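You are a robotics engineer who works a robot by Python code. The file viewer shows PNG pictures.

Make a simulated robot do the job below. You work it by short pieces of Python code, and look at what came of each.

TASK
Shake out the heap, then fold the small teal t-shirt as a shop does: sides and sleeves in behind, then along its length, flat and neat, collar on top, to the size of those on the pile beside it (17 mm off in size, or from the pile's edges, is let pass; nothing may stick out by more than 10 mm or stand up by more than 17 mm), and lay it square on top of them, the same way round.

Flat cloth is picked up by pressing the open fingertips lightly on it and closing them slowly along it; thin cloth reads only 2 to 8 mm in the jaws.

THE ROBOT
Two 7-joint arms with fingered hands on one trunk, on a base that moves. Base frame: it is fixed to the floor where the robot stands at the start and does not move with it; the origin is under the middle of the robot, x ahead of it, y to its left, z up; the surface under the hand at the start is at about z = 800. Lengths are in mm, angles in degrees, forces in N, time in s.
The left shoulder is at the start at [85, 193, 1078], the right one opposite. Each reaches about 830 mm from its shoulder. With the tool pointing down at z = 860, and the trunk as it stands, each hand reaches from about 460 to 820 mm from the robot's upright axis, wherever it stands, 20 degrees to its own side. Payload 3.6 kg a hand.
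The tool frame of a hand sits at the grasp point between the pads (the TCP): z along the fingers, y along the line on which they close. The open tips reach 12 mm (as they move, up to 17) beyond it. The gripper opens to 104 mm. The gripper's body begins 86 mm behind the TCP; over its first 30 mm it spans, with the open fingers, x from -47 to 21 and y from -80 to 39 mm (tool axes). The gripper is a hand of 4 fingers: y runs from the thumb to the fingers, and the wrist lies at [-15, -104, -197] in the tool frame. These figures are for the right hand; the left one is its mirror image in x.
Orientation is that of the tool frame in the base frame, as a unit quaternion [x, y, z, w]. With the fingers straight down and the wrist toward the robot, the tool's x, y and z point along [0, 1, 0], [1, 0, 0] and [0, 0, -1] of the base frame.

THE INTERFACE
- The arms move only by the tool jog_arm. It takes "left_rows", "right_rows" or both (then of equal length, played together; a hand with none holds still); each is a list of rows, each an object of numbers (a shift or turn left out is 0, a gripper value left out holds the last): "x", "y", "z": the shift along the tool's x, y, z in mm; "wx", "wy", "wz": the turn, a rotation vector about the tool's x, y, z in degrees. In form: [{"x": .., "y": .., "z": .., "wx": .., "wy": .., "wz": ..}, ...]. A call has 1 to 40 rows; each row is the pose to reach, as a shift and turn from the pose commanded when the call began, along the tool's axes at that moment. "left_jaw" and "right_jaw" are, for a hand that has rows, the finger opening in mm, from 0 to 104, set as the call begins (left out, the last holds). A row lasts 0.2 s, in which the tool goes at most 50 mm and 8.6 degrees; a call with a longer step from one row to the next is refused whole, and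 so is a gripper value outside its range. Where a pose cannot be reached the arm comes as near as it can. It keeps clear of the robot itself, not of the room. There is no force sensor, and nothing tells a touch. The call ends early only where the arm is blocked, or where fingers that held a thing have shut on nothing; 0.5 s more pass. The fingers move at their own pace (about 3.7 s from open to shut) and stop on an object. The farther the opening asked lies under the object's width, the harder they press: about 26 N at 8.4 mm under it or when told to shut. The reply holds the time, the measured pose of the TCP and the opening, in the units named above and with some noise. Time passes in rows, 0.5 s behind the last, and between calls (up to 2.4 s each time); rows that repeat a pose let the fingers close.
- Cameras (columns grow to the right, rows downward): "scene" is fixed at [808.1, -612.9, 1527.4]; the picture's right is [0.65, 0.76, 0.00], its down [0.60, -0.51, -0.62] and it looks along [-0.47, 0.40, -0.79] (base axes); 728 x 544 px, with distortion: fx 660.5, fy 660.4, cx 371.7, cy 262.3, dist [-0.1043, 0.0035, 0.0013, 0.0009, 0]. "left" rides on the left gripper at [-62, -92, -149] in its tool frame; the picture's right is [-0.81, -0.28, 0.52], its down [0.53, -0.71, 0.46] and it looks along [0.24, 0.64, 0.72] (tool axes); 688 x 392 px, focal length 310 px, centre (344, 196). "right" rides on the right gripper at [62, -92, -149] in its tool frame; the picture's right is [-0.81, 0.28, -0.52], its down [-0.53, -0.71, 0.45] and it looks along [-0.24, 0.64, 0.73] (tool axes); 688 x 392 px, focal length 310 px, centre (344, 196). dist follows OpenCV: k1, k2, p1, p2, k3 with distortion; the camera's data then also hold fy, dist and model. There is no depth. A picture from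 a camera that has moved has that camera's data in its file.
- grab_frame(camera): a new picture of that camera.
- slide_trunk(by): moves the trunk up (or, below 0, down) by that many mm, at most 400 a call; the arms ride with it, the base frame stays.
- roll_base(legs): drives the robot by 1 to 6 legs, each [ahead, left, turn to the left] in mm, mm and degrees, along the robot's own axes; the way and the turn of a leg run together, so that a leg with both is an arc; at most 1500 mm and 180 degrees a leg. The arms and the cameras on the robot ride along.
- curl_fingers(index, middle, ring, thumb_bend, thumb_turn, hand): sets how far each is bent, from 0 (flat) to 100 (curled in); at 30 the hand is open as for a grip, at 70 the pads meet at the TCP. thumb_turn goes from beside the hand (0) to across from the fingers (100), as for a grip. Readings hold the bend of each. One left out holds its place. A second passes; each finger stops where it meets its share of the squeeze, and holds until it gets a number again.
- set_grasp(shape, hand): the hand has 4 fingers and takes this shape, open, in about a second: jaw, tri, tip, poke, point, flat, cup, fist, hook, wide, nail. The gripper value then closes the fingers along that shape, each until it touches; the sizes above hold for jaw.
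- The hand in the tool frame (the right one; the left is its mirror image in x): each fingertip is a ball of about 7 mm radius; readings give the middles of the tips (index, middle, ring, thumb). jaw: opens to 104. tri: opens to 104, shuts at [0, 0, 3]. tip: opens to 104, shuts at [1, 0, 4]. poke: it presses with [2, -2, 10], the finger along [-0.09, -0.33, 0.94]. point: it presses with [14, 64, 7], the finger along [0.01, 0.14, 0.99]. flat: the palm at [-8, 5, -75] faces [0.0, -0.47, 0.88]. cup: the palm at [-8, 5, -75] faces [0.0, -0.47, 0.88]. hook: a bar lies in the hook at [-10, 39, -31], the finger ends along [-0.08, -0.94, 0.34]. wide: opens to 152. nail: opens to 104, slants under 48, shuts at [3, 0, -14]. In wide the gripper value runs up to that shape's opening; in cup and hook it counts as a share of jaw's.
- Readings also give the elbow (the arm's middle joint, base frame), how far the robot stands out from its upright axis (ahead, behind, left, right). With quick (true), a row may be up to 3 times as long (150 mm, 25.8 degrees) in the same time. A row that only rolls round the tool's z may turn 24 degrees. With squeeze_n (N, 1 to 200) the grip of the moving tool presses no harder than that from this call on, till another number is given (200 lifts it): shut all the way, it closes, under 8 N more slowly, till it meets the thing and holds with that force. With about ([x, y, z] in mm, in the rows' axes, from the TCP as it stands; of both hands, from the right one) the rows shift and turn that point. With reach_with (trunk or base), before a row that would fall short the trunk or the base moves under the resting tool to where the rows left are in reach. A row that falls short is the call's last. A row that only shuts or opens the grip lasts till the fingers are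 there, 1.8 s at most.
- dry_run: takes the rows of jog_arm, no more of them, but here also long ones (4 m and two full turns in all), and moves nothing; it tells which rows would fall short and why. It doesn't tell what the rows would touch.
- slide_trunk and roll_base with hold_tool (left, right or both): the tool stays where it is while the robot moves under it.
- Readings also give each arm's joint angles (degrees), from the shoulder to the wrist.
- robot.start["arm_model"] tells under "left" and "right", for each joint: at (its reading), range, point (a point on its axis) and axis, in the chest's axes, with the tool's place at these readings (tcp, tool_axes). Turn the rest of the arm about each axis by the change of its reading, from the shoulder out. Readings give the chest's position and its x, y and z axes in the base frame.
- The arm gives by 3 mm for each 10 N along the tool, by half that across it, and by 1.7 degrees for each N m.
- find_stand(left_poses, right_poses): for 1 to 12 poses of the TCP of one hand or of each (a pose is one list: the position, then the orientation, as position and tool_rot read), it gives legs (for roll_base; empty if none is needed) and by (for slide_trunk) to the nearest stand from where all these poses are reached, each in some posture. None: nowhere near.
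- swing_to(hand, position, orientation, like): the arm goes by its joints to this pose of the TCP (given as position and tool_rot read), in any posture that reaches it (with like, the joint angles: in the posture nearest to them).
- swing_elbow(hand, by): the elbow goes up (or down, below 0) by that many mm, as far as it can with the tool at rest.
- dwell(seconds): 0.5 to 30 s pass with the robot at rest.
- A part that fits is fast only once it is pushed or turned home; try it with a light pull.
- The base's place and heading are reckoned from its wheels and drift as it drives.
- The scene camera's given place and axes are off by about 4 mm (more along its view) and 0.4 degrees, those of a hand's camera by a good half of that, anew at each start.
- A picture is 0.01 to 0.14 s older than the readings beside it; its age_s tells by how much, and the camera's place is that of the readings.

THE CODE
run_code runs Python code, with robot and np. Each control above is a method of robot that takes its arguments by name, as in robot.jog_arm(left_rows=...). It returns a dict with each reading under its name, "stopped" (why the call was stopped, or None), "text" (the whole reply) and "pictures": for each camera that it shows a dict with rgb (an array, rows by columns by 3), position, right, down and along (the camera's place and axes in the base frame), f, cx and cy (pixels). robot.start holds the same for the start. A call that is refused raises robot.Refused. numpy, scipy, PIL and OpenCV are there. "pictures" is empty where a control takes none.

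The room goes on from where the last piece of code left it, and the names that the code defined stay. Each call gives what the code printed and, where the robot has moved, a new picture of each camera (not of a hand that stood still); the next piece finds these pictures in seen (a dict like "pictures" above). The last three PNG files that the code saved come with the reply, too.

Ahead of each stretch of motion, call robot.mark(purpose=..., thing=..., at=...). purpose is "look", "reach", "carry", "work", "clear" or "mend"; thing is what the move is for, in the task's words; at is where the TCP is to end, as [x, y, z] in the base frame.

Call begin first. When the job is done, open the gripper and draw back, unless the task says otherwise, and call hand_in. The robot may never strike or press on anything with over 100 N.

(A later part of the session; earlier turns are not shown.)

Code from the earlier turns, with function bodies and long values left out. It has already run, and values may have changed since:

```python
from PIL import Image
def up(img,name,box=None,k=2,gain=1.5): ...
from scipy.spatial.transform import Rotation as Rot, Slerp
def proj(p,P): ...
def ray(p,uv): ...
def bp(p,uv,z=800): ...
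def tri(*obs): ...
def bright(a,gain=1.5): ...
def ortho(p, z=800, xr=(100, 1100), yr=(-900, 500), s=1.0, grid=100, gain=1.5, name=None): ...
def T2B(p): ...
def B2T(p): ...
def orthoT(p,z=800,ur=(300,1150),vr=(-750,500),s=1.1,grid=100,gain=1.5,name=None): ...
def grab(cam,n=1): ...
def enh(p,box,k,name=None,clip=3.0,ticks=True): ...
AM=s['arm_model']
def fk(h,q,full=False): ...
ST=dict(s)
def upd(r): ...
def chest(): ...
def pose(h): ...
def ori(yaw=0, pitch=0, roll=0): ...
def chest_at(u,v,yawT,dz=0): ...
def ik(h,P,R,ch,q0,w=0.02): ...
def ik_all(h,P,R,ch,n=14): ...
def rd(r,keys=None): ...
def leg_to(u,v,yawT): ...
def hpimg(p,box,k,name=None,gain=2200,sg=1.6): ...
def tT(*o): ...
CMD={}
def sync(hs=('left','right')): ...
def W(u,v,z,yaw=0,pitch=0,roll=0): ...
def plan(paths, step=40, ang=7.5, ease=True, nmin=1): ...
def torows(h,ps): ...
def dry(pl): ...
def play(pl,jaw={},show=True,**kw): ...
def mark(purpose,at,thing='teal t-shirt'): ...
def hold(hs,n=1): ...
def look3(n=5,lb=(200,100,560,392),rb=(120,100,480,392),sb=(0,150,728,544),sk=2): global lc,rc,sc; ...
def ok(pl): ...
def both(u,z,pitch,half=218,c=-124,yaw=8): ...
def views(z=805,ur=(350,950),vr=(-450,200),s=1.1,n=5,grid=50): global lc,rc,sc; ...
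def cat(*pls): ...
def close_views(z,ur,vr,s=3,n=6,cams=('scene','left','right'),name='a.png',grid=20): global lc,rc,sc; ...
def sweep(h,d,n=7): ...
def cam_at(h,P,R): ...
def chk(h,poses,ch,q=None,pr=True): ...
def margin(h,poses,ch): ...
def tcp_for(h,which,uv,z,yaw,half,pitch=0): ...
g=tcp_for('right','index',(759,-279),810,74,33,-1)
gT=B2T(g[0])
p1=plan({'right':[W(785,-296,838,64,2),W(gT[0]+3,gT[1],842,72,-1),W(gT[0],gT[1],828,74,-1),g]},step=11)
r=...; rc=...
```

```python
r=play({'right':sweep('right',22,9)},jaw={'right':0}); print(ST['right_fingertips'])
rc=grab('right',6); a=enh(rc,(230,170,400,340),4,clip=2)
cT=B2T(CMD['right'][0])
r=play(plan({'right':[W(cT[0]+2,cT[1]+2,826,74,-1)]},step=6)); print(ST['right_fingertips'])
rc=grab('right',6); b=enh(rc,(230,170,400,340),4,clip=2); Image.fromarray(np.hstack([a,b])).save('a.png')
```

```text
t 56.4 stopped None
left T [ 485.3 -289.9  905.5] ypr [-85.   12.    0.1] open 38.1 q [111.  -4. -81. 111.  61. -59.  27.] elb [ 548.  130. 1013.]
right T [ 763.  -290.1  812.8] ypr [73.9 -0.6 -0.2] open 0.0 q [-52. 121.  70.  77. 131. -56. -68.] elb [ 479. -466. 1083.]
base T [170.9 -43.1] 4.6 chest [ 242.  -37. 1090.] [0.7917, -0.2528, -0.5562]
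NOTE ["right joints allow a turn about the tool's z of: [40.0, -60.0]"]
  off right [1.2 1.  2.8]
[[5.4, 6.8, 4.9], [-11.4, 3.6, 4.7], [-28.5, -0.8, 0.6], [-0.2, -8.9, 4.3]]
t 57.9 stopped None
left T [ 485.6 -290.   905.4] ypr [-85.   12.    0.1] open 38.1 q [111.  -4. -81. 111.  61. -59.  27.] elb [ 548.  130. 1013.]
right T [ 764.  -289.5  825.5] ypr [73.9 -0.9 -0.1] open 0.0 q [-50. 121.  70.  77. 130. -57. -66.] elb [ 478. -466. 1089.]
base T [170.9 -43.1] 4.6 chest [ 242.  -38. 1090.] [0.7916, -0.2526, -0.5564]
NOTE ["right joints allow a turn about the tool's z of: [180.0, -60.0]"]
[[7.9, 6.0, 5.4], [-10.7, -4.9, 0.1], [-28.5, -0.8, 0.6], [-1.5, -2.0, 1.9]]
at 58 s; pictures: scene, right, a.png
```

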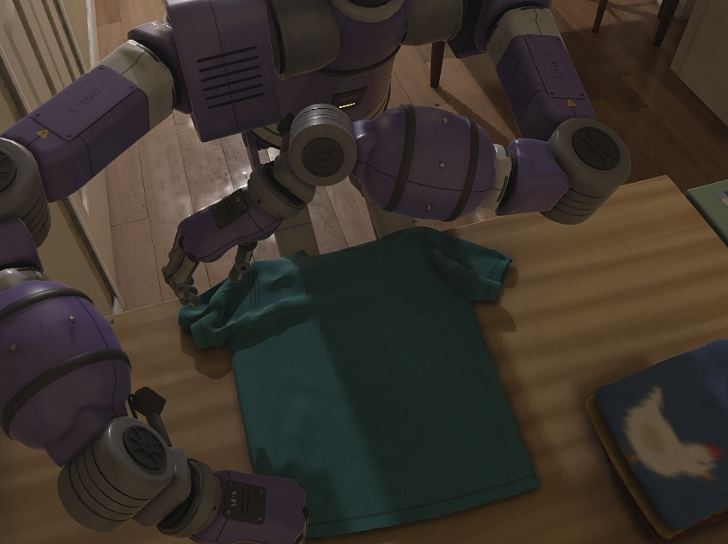

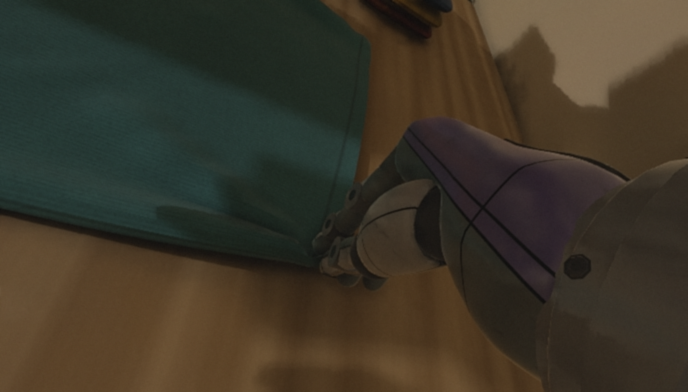

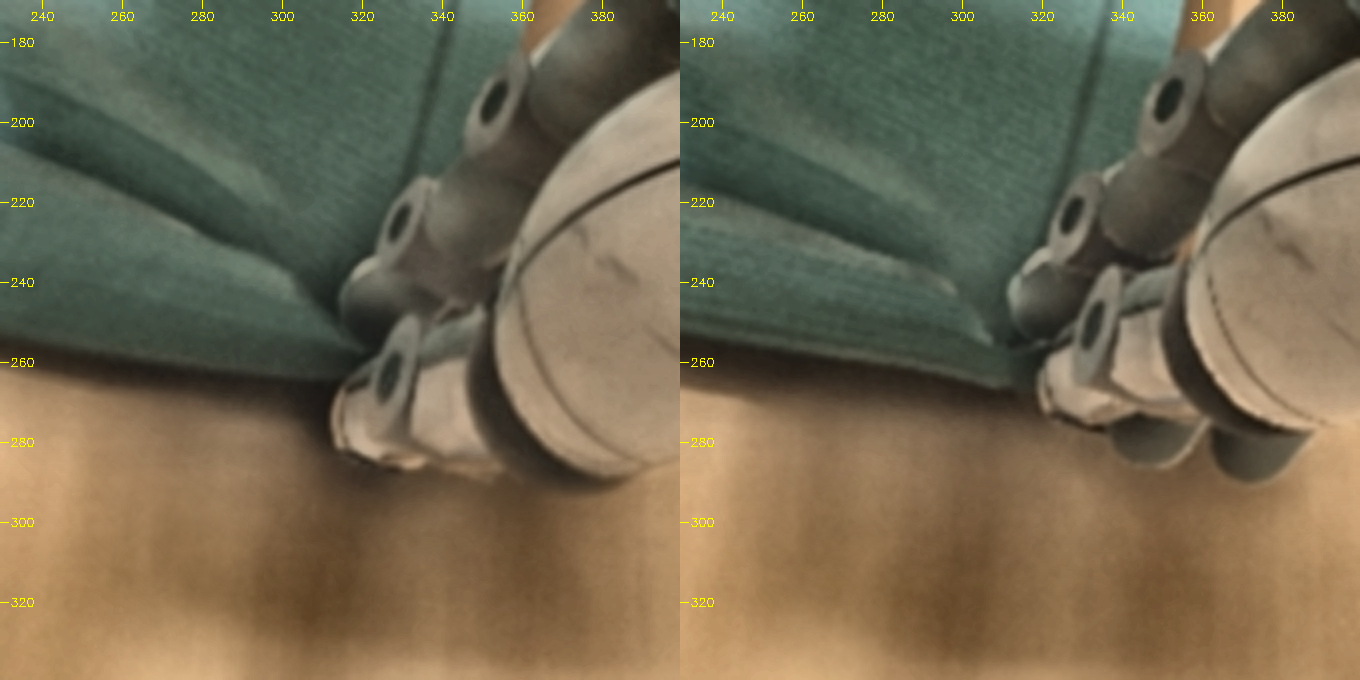

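```python
pl=plan({'right':[W(785,-280,820,76,-1),W(807,-266,818,78,-1)]},step=14)
if ok(pl):
    mark('work',pl['right'][-1][0],'teal t-shirt: draw it straight')
    r=play(pl); print(ST['right_fingertips'])
    views(ur=(330,880),vr=(-420,180))
```

```text
dry 5 rows: every row is in reach
t 59.2 stopped None
left T [ 485.4 -290.2  905.4] ypr [-85.   12.    0.1] open 38.1 q [111.  -4. -81. 111.  61. -59.  27.] elb [ 548.  130. 1014.]
right T [ 807.1 -266.6  817.3] ypr [77.7 -1.   0.2] open 0.0 q [-54. 133.  72.  60. 135. -63. -74.] elb [ 523. -419. 1078.]
base T [170.9 -43.1] 4.6 chest [ 242.  -38. 1090.] [0.7916, -0.2526, -0.5564]
NOTE ["right joints allow a turn about the tool's z of: [40.0, -20.0]"]
[[7.9, 6.0, 5.4], [-10.7, -4.9, 0.1], [-28.5, -0.8, 0.6], [-1.5, -2.0, 1.9]]
at 59 s; pictures: scene, right, a.png, b.png
```

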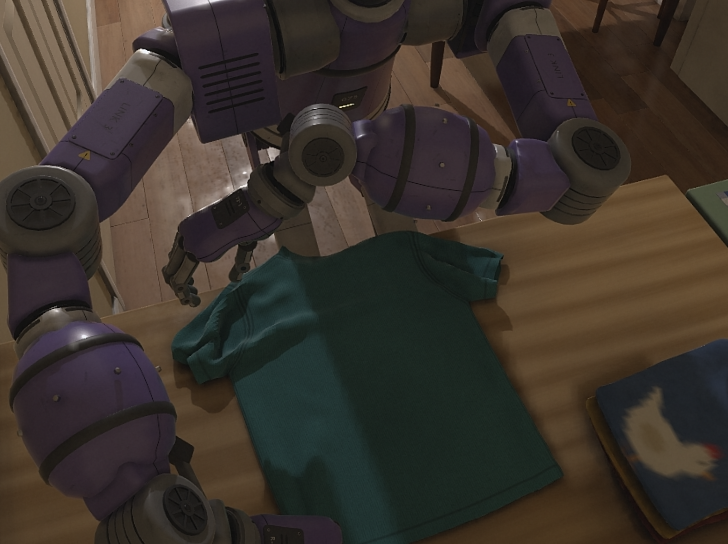

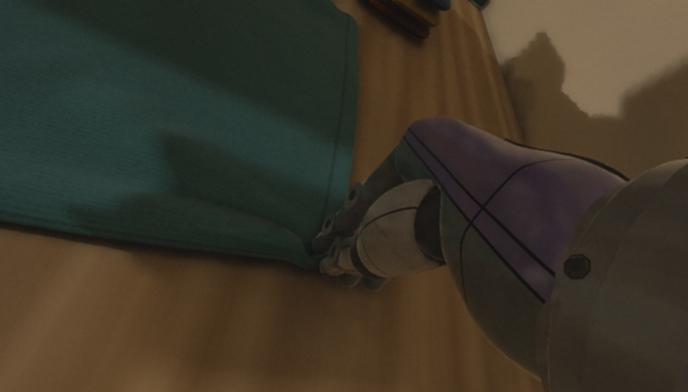

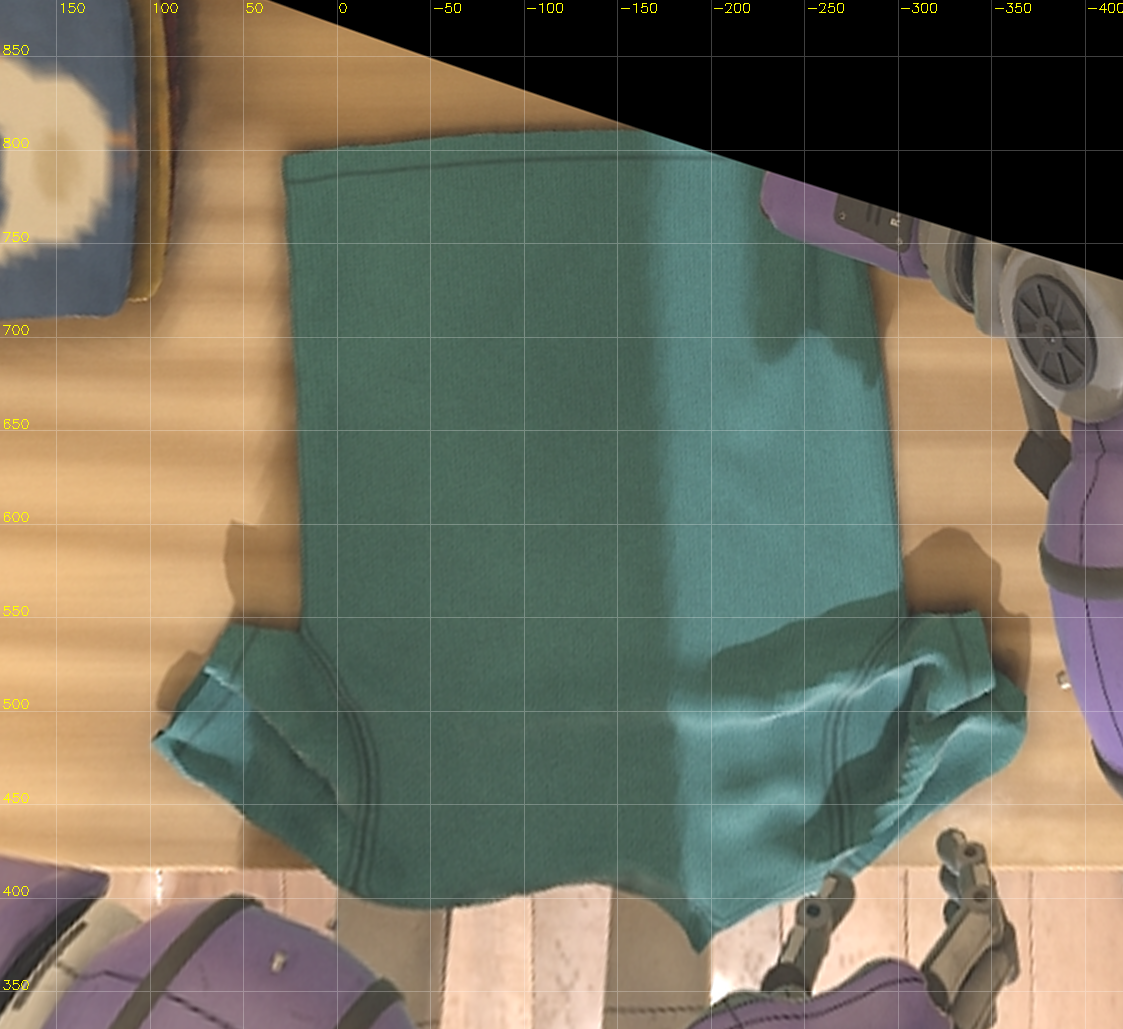

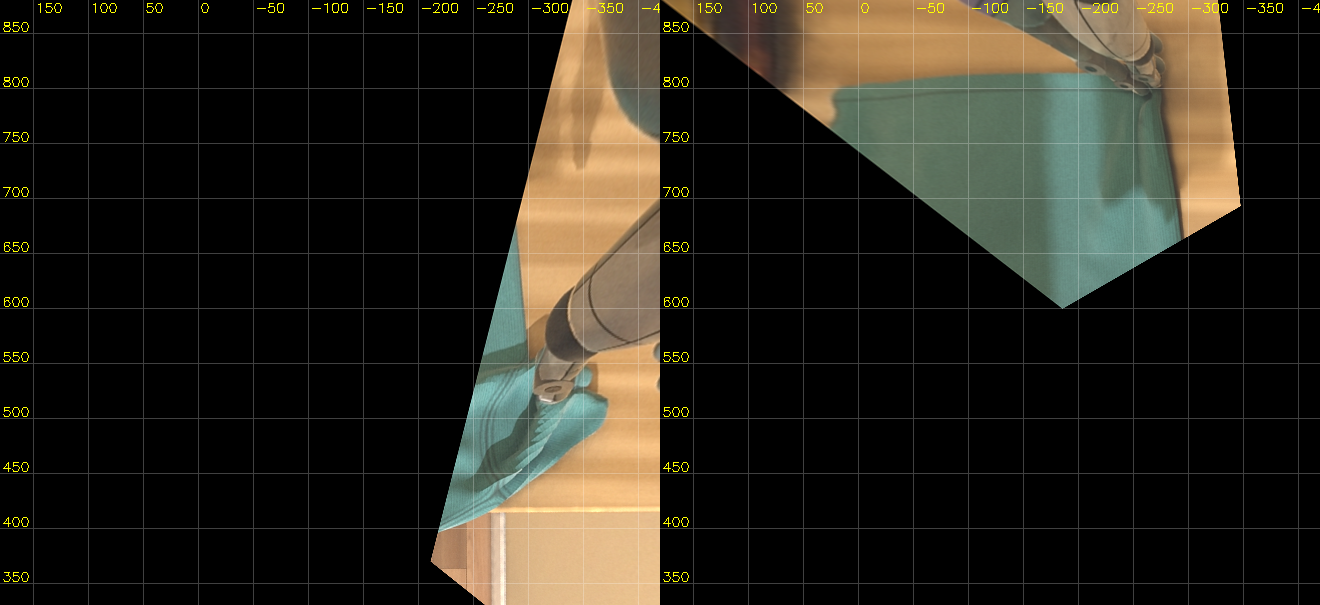

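```python
sc=grab('scene',10); lc=grab('left',10)
a=enh(sc,(160,280,280,400),6,clip=2.5); b=enh(lc,(340,215,460,335),6,clip=2.5); Image.fromarray(np.hstack([a,b])).save('a.png')
for a,b in[((172,357),(383,238)),((187,357),(370,266))]: print(tT((sc,a),(lc,b)))
```

```text
(array([ 499.9, -374.2,  804.1]), array([6., 6.]))
(array([ 514.7, -350.5,  810.8]), array([0.5, 0.5]))
at 59 s; pictures: a.png
```

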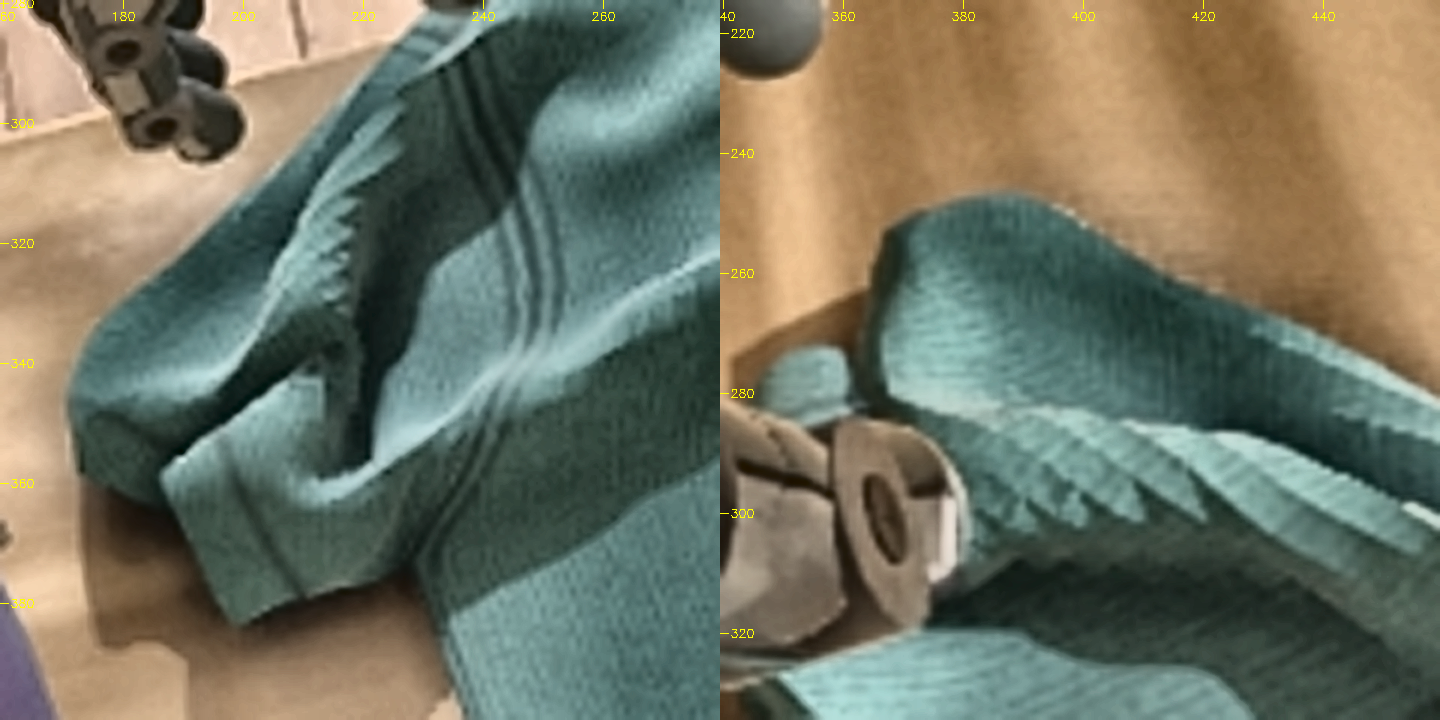

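```python
pl=plan({'left':[W(492,-340,890,-82,10),W(494,-362,862,-80,8)]},step=30)
if ok(pl):
    mark('reach',T2B([494,-362,815]),'right sleeve of the teal t-shirt')
    r=play(pl,jaw={'left':42})
    sc=grab('scene',10); lc2=grab('left',10)
    a=enh(sc,(150,280,280,400),5,clip=2.5); b=enh(lc2,(300,210,500,392),4,clip=2.5); a=np.vstack([a,np.zeros((b.shape[0]-a.shape[0],a.shape[1],3),np.uint8)]); Image.fromarray(np.hstack([a,b])).save('a.png')
```

```text
dry 5 rows: every row is in reach
t 60.6 stopped None
left T [ 494.4 -362.3  861.7] ypr [-79.8   8.    0. ] open 40.6 q [113. -18. -90.  92.  58. -54.  32.] elb [ 535.   54. 1028.]
right T [ 807.5 -266.4  817.5] ypr [77.6 -1.   0.1] open 0.0 q [-54. 133.  72.  60. 135. -63. -74.] elb [ 523. -419. 1078.]
base T [170.9 -43.1] 4.6 chest [ 242.  -38. 1091.] [0.7919, -0.2528, -0.5559]
NOTE ["left joints allow a turn about the tool's z of: [40.0, -30.0]"]
at 61 s; pictures: scene, left, a.png
```

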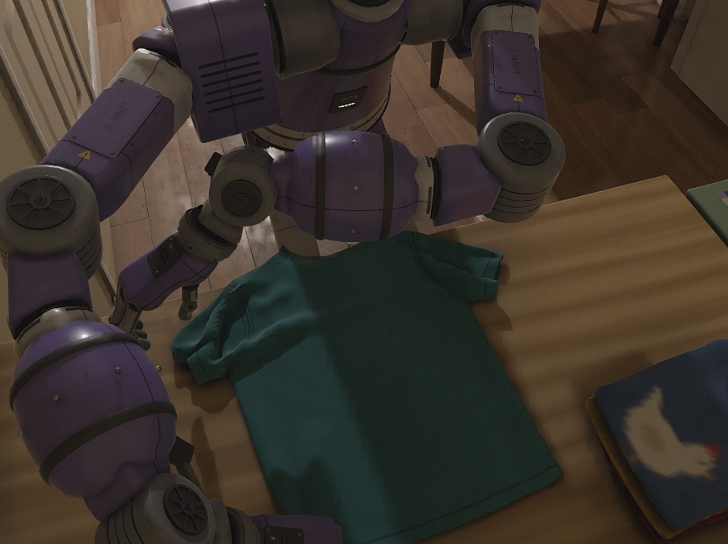

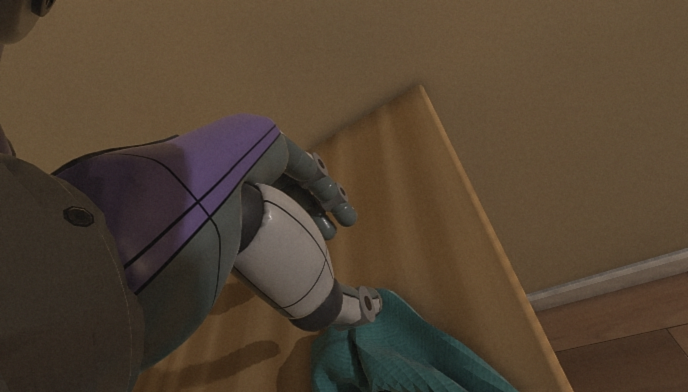

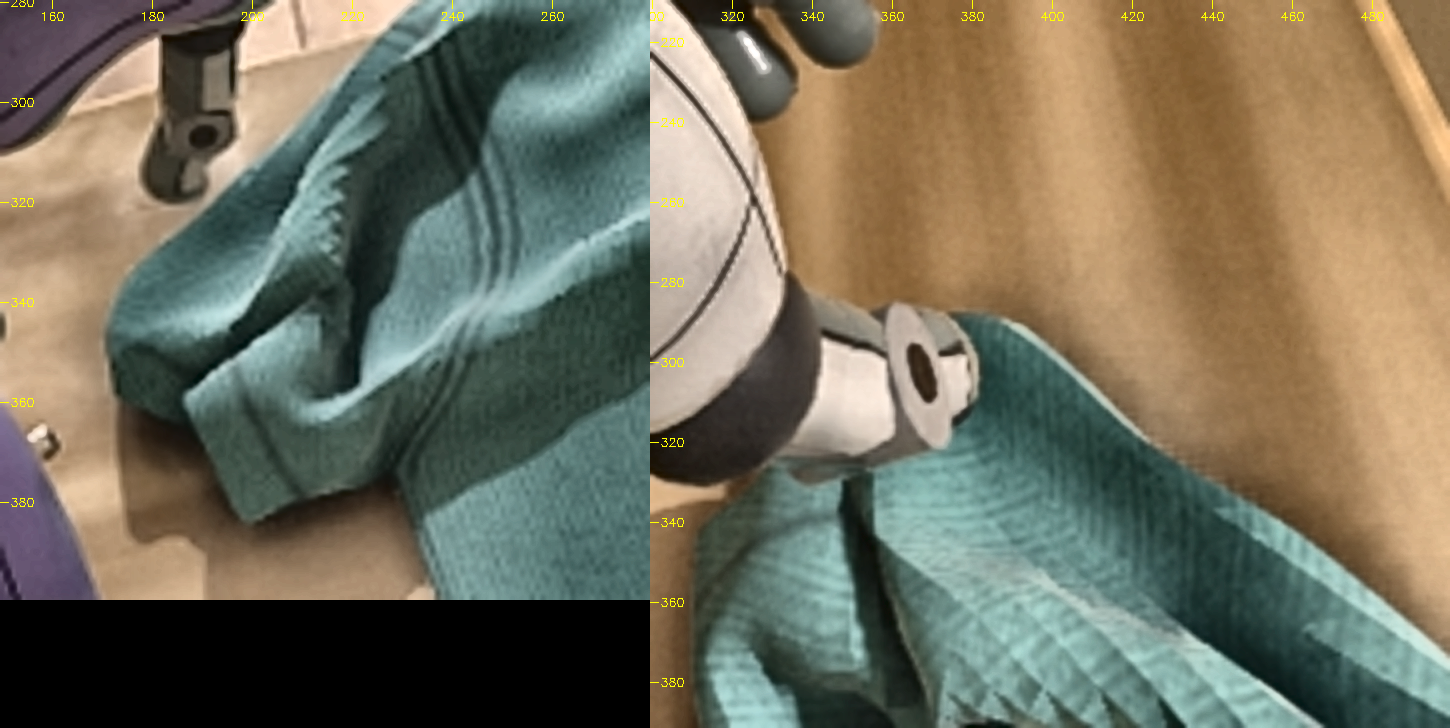

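```python
print(tT((sc,(171,350)),(lc,(367,253))),tT((lc,(388,246)),(lc2,(388,289))),tT((sc,(196,343)),(lc,(369,281)),(lc2,(355,343))))
pl=plan({'left':[W(492,-360,835,-80,3),W(492,-360,811.5,-80,1)]},step=18)
if ok(pl):
    r=play(pl,show=False)
    r=play(hold(['left'],1),jaw={'left':0}); print(ST['left_fingertips'])
    sc=grab('scene',6); lc=grab('left',6)
    a=enh(sc,(130,260,290,400),4,clip=2.5); b=enh(lc,(280,200,480,392),4,clip=2.5); a=np.vstack([a,np.zeros((b.shape[0]-a.shape[0],a.shape[1],3),np.uint8)]); Image.fromarray(np.hstack([a,b])).save('a.png')
```

```text
(array([ 509. , -363. ,  821.2]), array([4.4, 4.4])) (array([ 489.8, -357.6,  817.1]), array([0.1, 0.1])) (array([ 511.4, -329.1,  826.1]), array([5.7, 3.2, 2.8]))
dry 4 rows: every row is in reach
NOTE ["left joints allow a turn about the tool's z of: [20.0, -10.0]"]
t 66.9 stopped None
left T [ 492.4 -360.1  813.3] ypr [-79.9   0.8   0.1] open 0.0 q [109. -22. -92.  85.  60. -58.  27.] elb [ 523.   35. 1004.]
right T [ 807.  -266.1  817.9] ypr [77.6 -1.   0.1] open 0.0 q [-54. 132.  72.  60. 135. -63. -74.] elb [ 522. -420. 1078.]
base T [170.9 -43.1] 4.6 chest [ 242.  -37. 1089.] [0.7912, -0.2526, -0.5569]
NOTE ["left joints allow a turn about the tool's z of: [20.0, -10.0]"]
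[[-6.1, 3.1, 3.8], [12.6, 1.5, 5.2], [28.6, -0.3, 1.5], [1.6, -9.4, 3.0]]
at 67 s; pictures: scene, left, a.png
```

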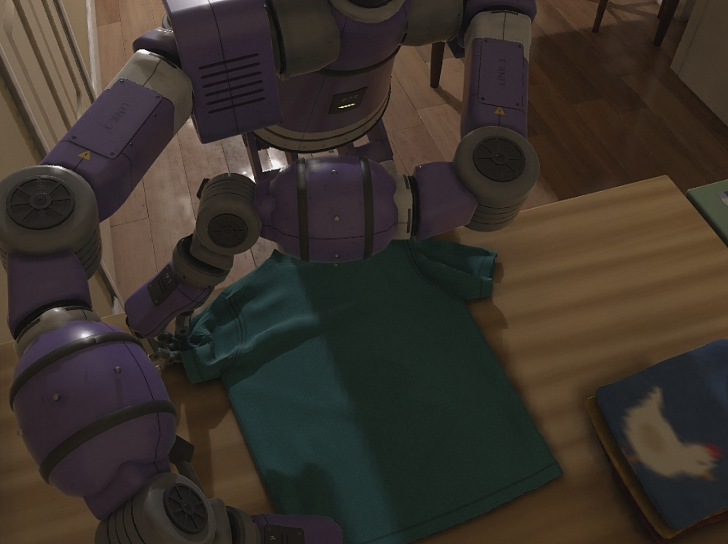

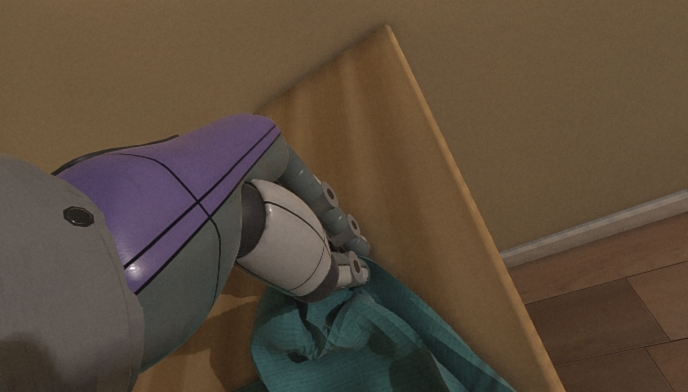

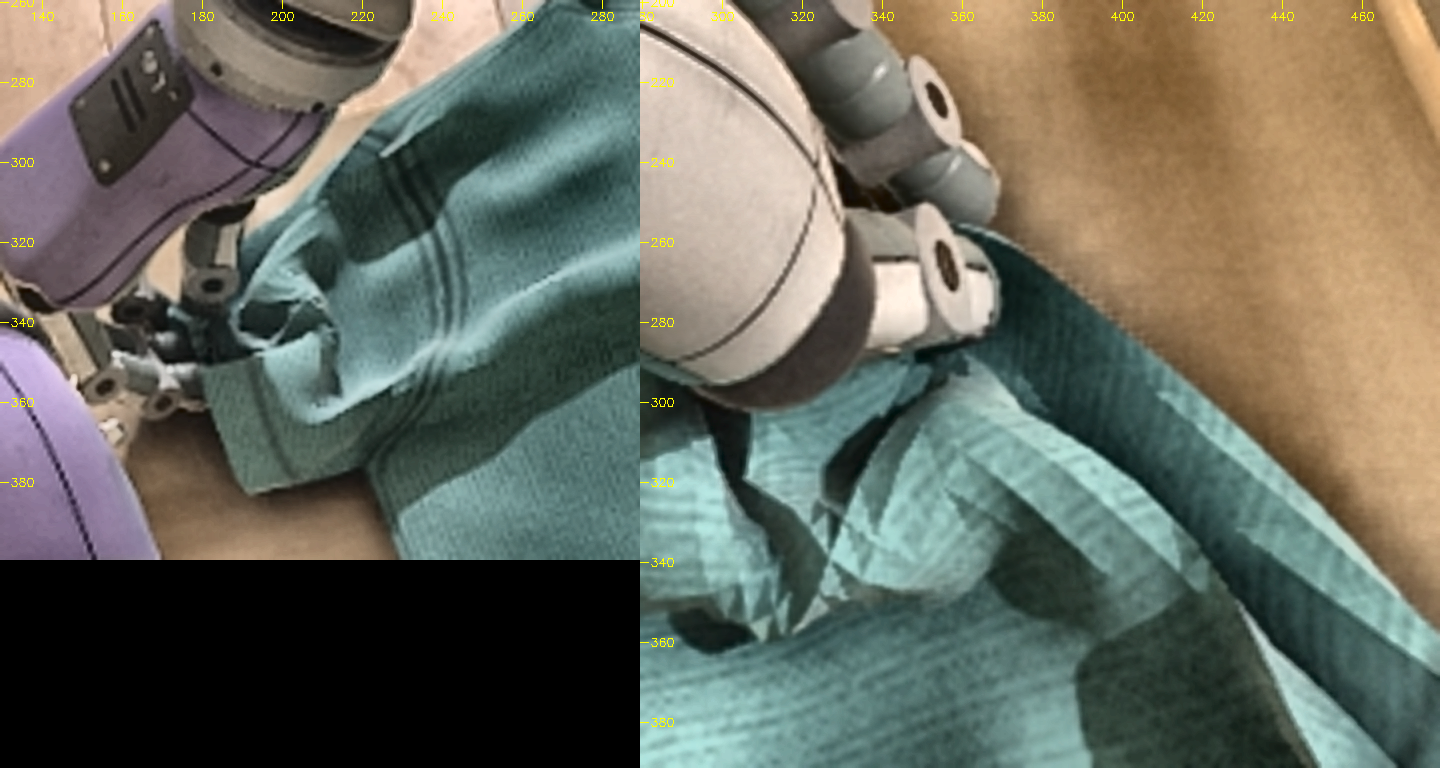

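```python
orthoT(sc,z=805,ur=(330,880),vr=(-420,180),s=1.87,grid=50,gain=2.3,name='b.png')
pl=plan({'left':[W(484,-358,845,-82,3),W(480,-325,892,-86,3),W(482,-245,925,-90,0)],
         'right':[W(807,-263,826,78,-1),W(807,-250,842,78,0),W(807,-226,850,78,0)]},step=28)
if ok(pl):
    mark('work',pl['left'][-1][0],'teal t-shirt: fold the right side in')
    r=play(pl); print(ST['left_fingertips'],ST['right_fingertips'])
    sc=grab('scene',6); lc=grab('left',6); rc=grab('right',6)
    orthoT(sc,z=805,ur=(330,880),vr=(-420,180),s=1.87,grid=50,gain=2.3,name='a.png')
```

```text
dry 8 rows: every row is in reach
t 68.9 stopped None
left T [ 482.6 -244.8  925.1] ypr [-89.9   0.3   0.1] open 0.0 q [130.  -1. -86. 110.  84. -56.  21.] elb [ 554.  144. 1113.]
right T [ 807.5 -226.3  850.2] ypr [78. -0.  0.] open 0.0 q [-50. 134.  72.  65. 134. -61. -68.] elb [ 526. -414. 1095.]
base T [170.9 -43.1] 4.6 chest [ 242.  -38. 1090.] [0.7917, -0.2527, -0.5563]
NOTE ["left joints allow a turn about the tool's z of: [80.0, -20.0]", "right joints allow a turn about the tool's z of: [40.0, -20.0]"]
[[-5.8, 4.4, 4.5], [12.6, 1.5, 5.2], [27.8, -0.3, 0.6], [0.5, -10.4, 2.8]] [[7.9, 6.0, 5.4], [-10.7, -4.9, 0.1], [-28.5, -0.8, 0.6], [-1.5, -2.0, 1.9]]
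at 69 s; pictures: scene, right, left, b.png, a.png
```

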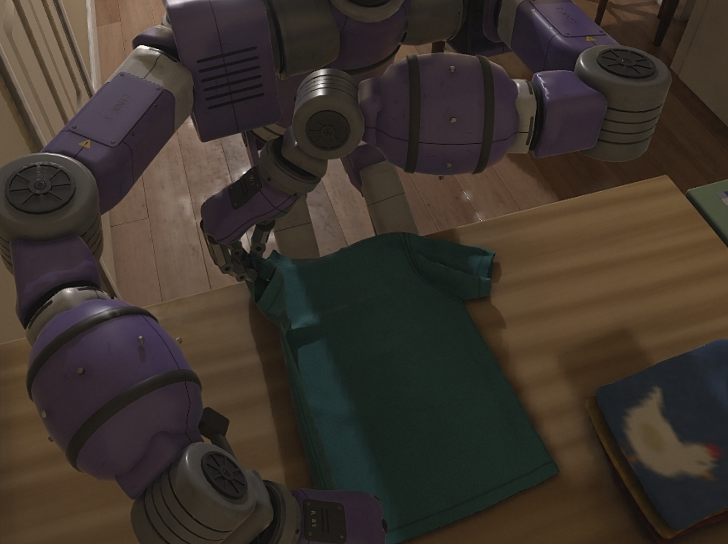

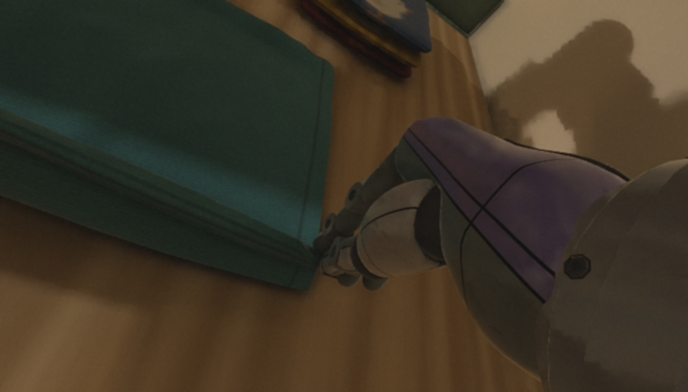

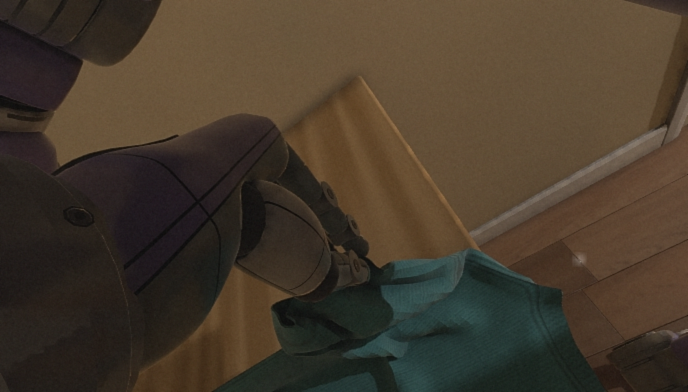

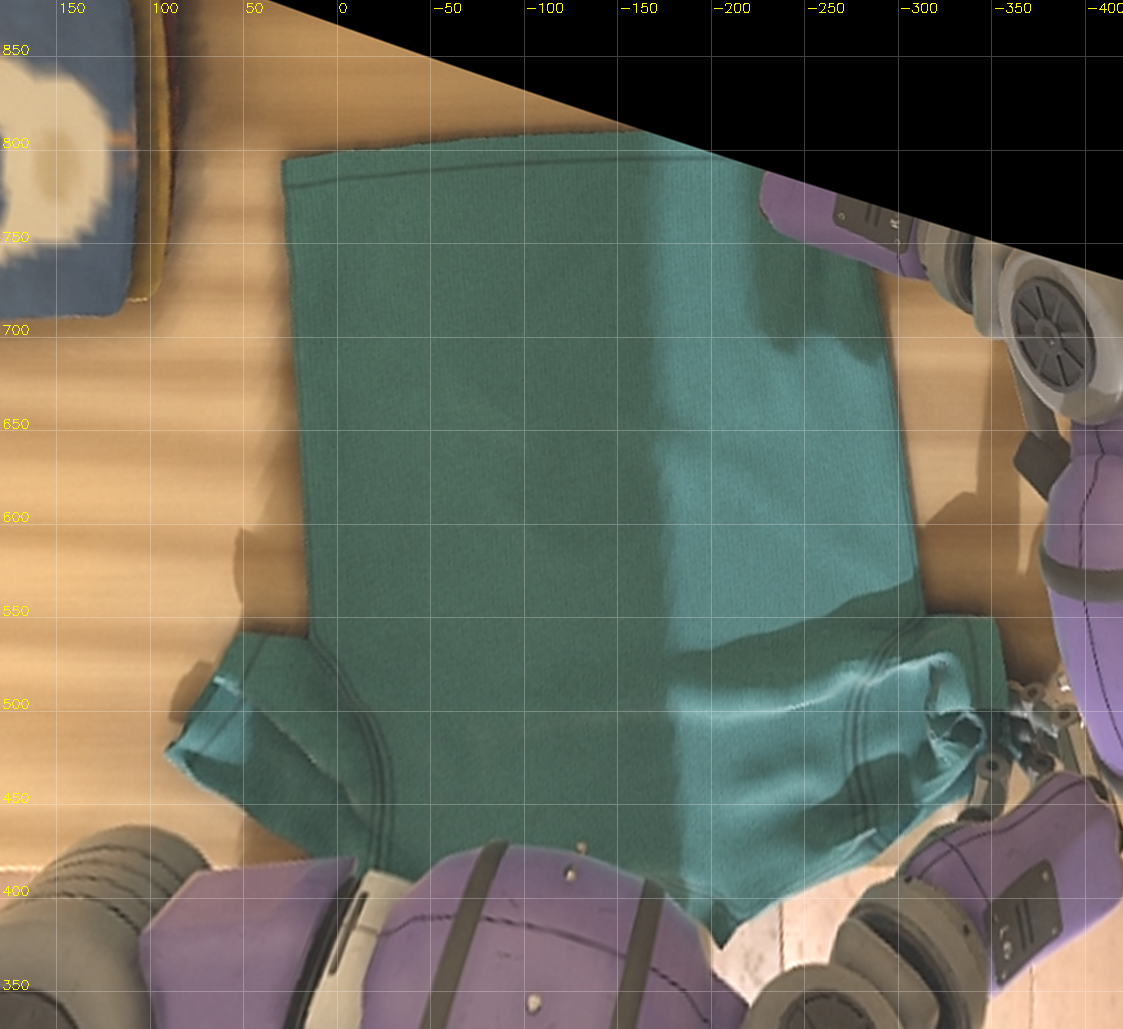

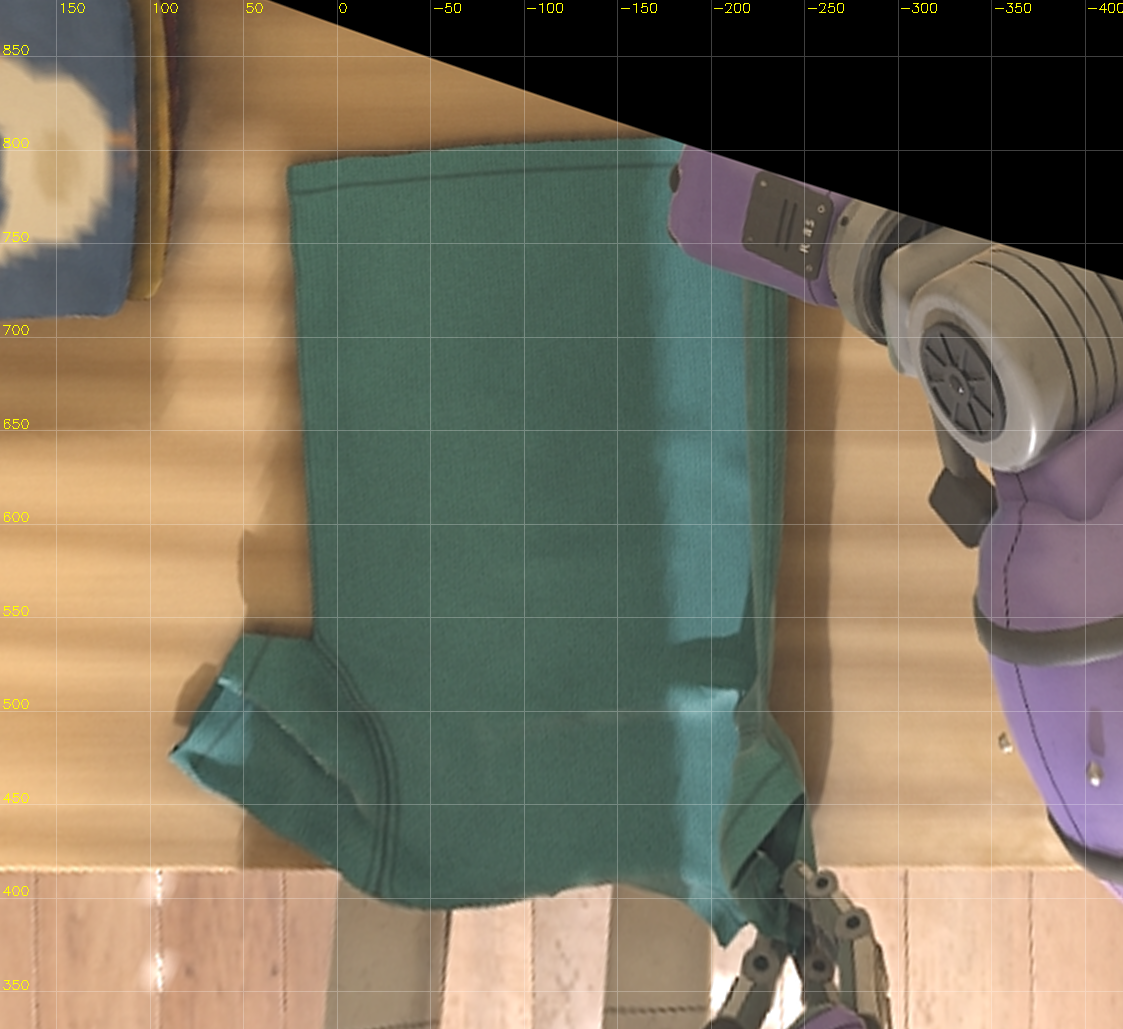

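```python
pl=plan({'left':[W(480,-185,908,-92,-3),W(479,-143,868,-95,-6),W(478,-128,838,-97,-8)],
         'right':[W(807,-212,847,78,0),W(806,-200,838,78,0),W(806,-193,828,78,0)]},step=26)
if ok(pl):
    r=play(pl); print(ST['left_fingertips'],ST['right_fingertips'])
    views(z=810,ur=(330,880),vr=(-350,150))
```

```text
dry 8 rows: every row is in reach
t 71.2 stopped None
left T [ 478.1 -128.2  837.6] ypr [-97.1  -8.1   0.1] open 0.0 q [123.  14. -96. 124.  82. -57.   9.] elb [ 548.  230. 1073.]
right T [ 806.5 -193.2  827.6] ypr [78.1 -0.   0. ] open 0.0 q [-52. 137.  71.  67. 133. -56. -65.] elb [ 536. -401. 1087.]
base T [170.9 -43.1] 4.6 chest [ 242.  -38. 1090.] [0.7914, -0.2526, -0.5567]
NOTE ["left joints allow a turn about the tool's z of: [130.0, -60.0]", "right joints allow a turn about the tool's z of: [40.0, -20.0]"]
[[-5.8, 4.4, 4.5], [12.6, 1.5, 5.2], [27.8, -0.3, 0.6], [0.5, -10.4, 2.8]] [[7.9, 6.0, 5.4], [-10.7, -4.9, 0.1], [-28.5, -0.8, 0.6], [-1.5, -2.0, 1.9]]
at 71 s; pictures: scene, right, left, a.png, b.png
```

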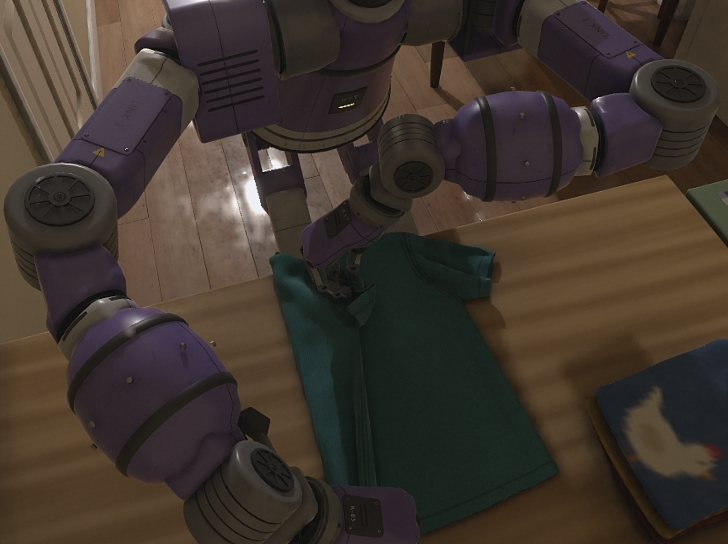

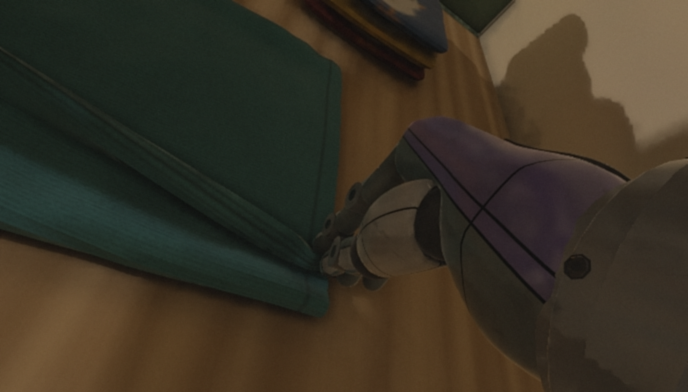

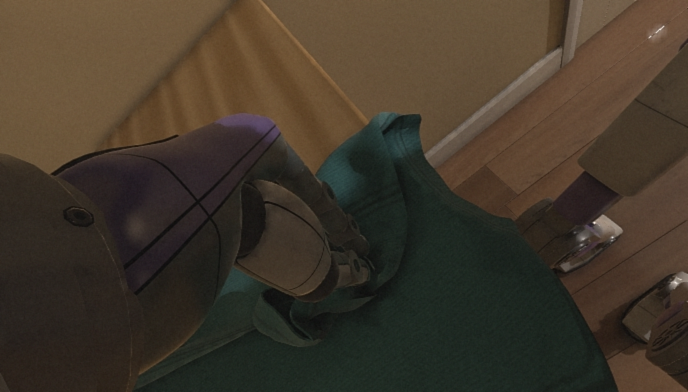

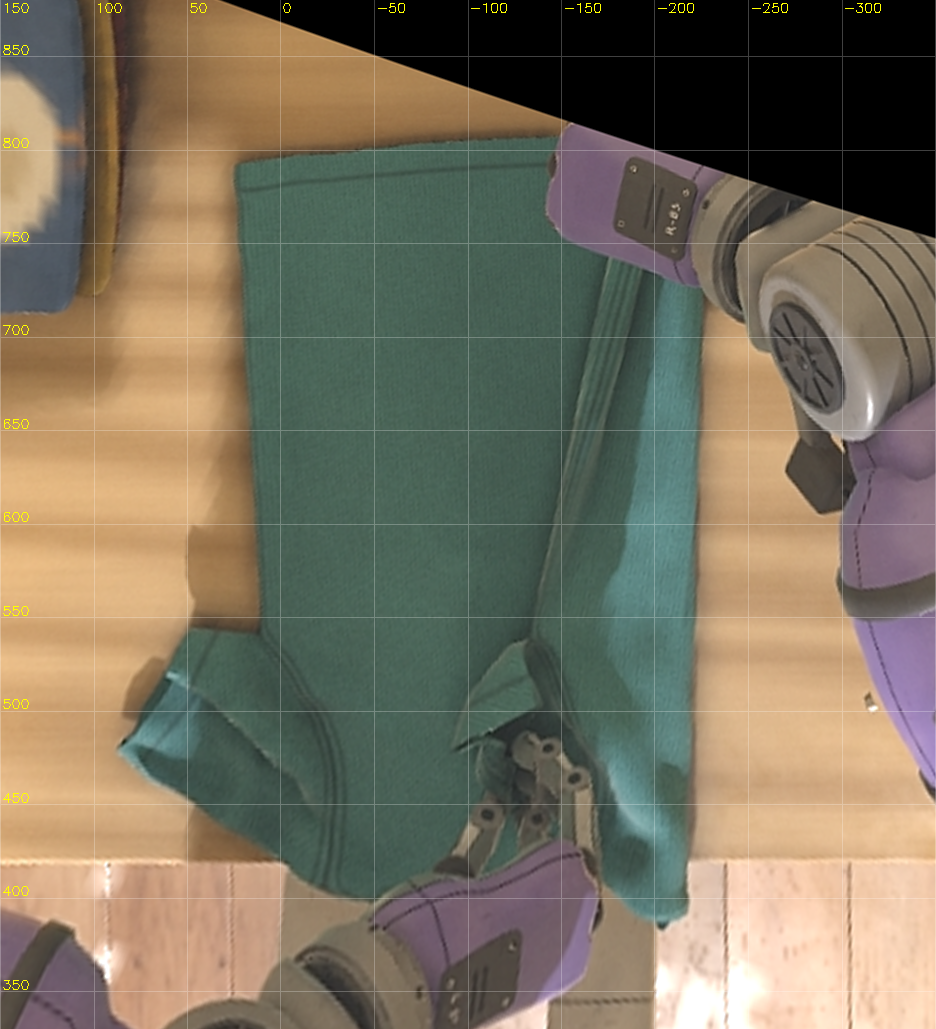

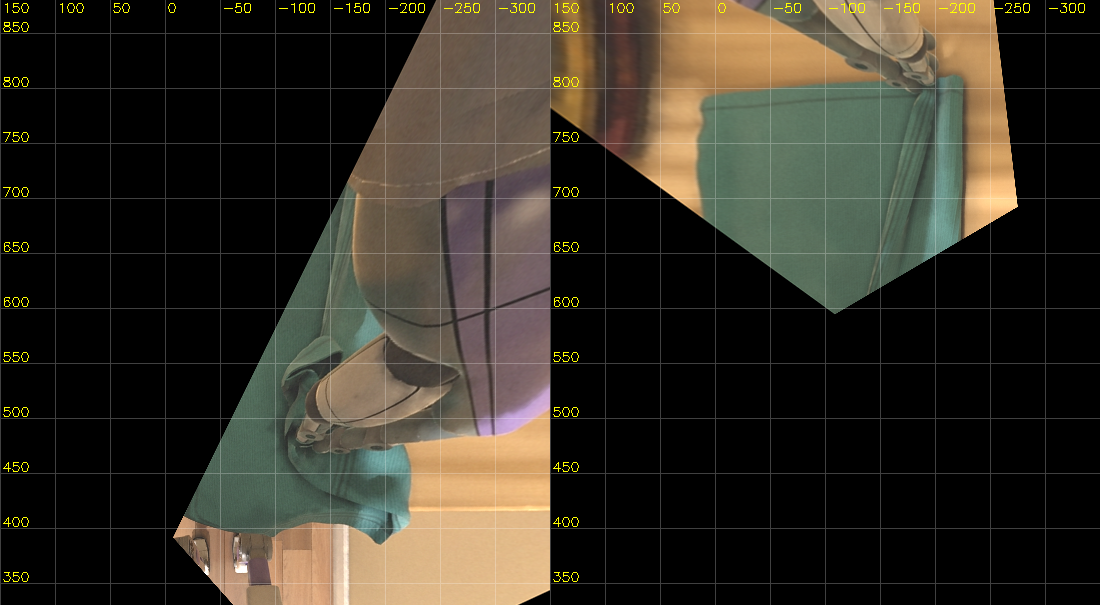

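```python
pl=plan({'left':[W(481,-145,856,-95,-6),W(486,-172,854,-93,-4),W(487,-170,836,-93,-4)]},step=16)
if ok(pl):
    r=play(pl)
    views(z=810,ur=(330,880),vr=(-350,150))
    enh(lc,(220,80,560,392),3,'c.png',clip=2.5)
```

```text
dry 6 rows: every row is in reach
t 72.7 stopped None
left T [ 487.2 -170.3  835.8] ypr [-93.2  -4.2  -0.1] open 0.0 q [121.   9. -96. 118.  77. -54.  14.] elb [ 552.  204. 1063.]
right T [ 806.7 -193.3  827.8] ypr [78.1  0.1  0. ] open 0.0 q [-52. 137.  72.  67. 133. -56. -65.] elb [ 536. -401. 1087.]
base T [170.9 -43.1] 4.6 chest [ 242.  -38. 1090.] [0.7918, -0.2527, -0.5561]
NOTE ["left joints allow a turn about the tool's z of: [120.0, -40.0]"]
at 73 s; pictures: scene, left, a.png, b.png, c.png
```

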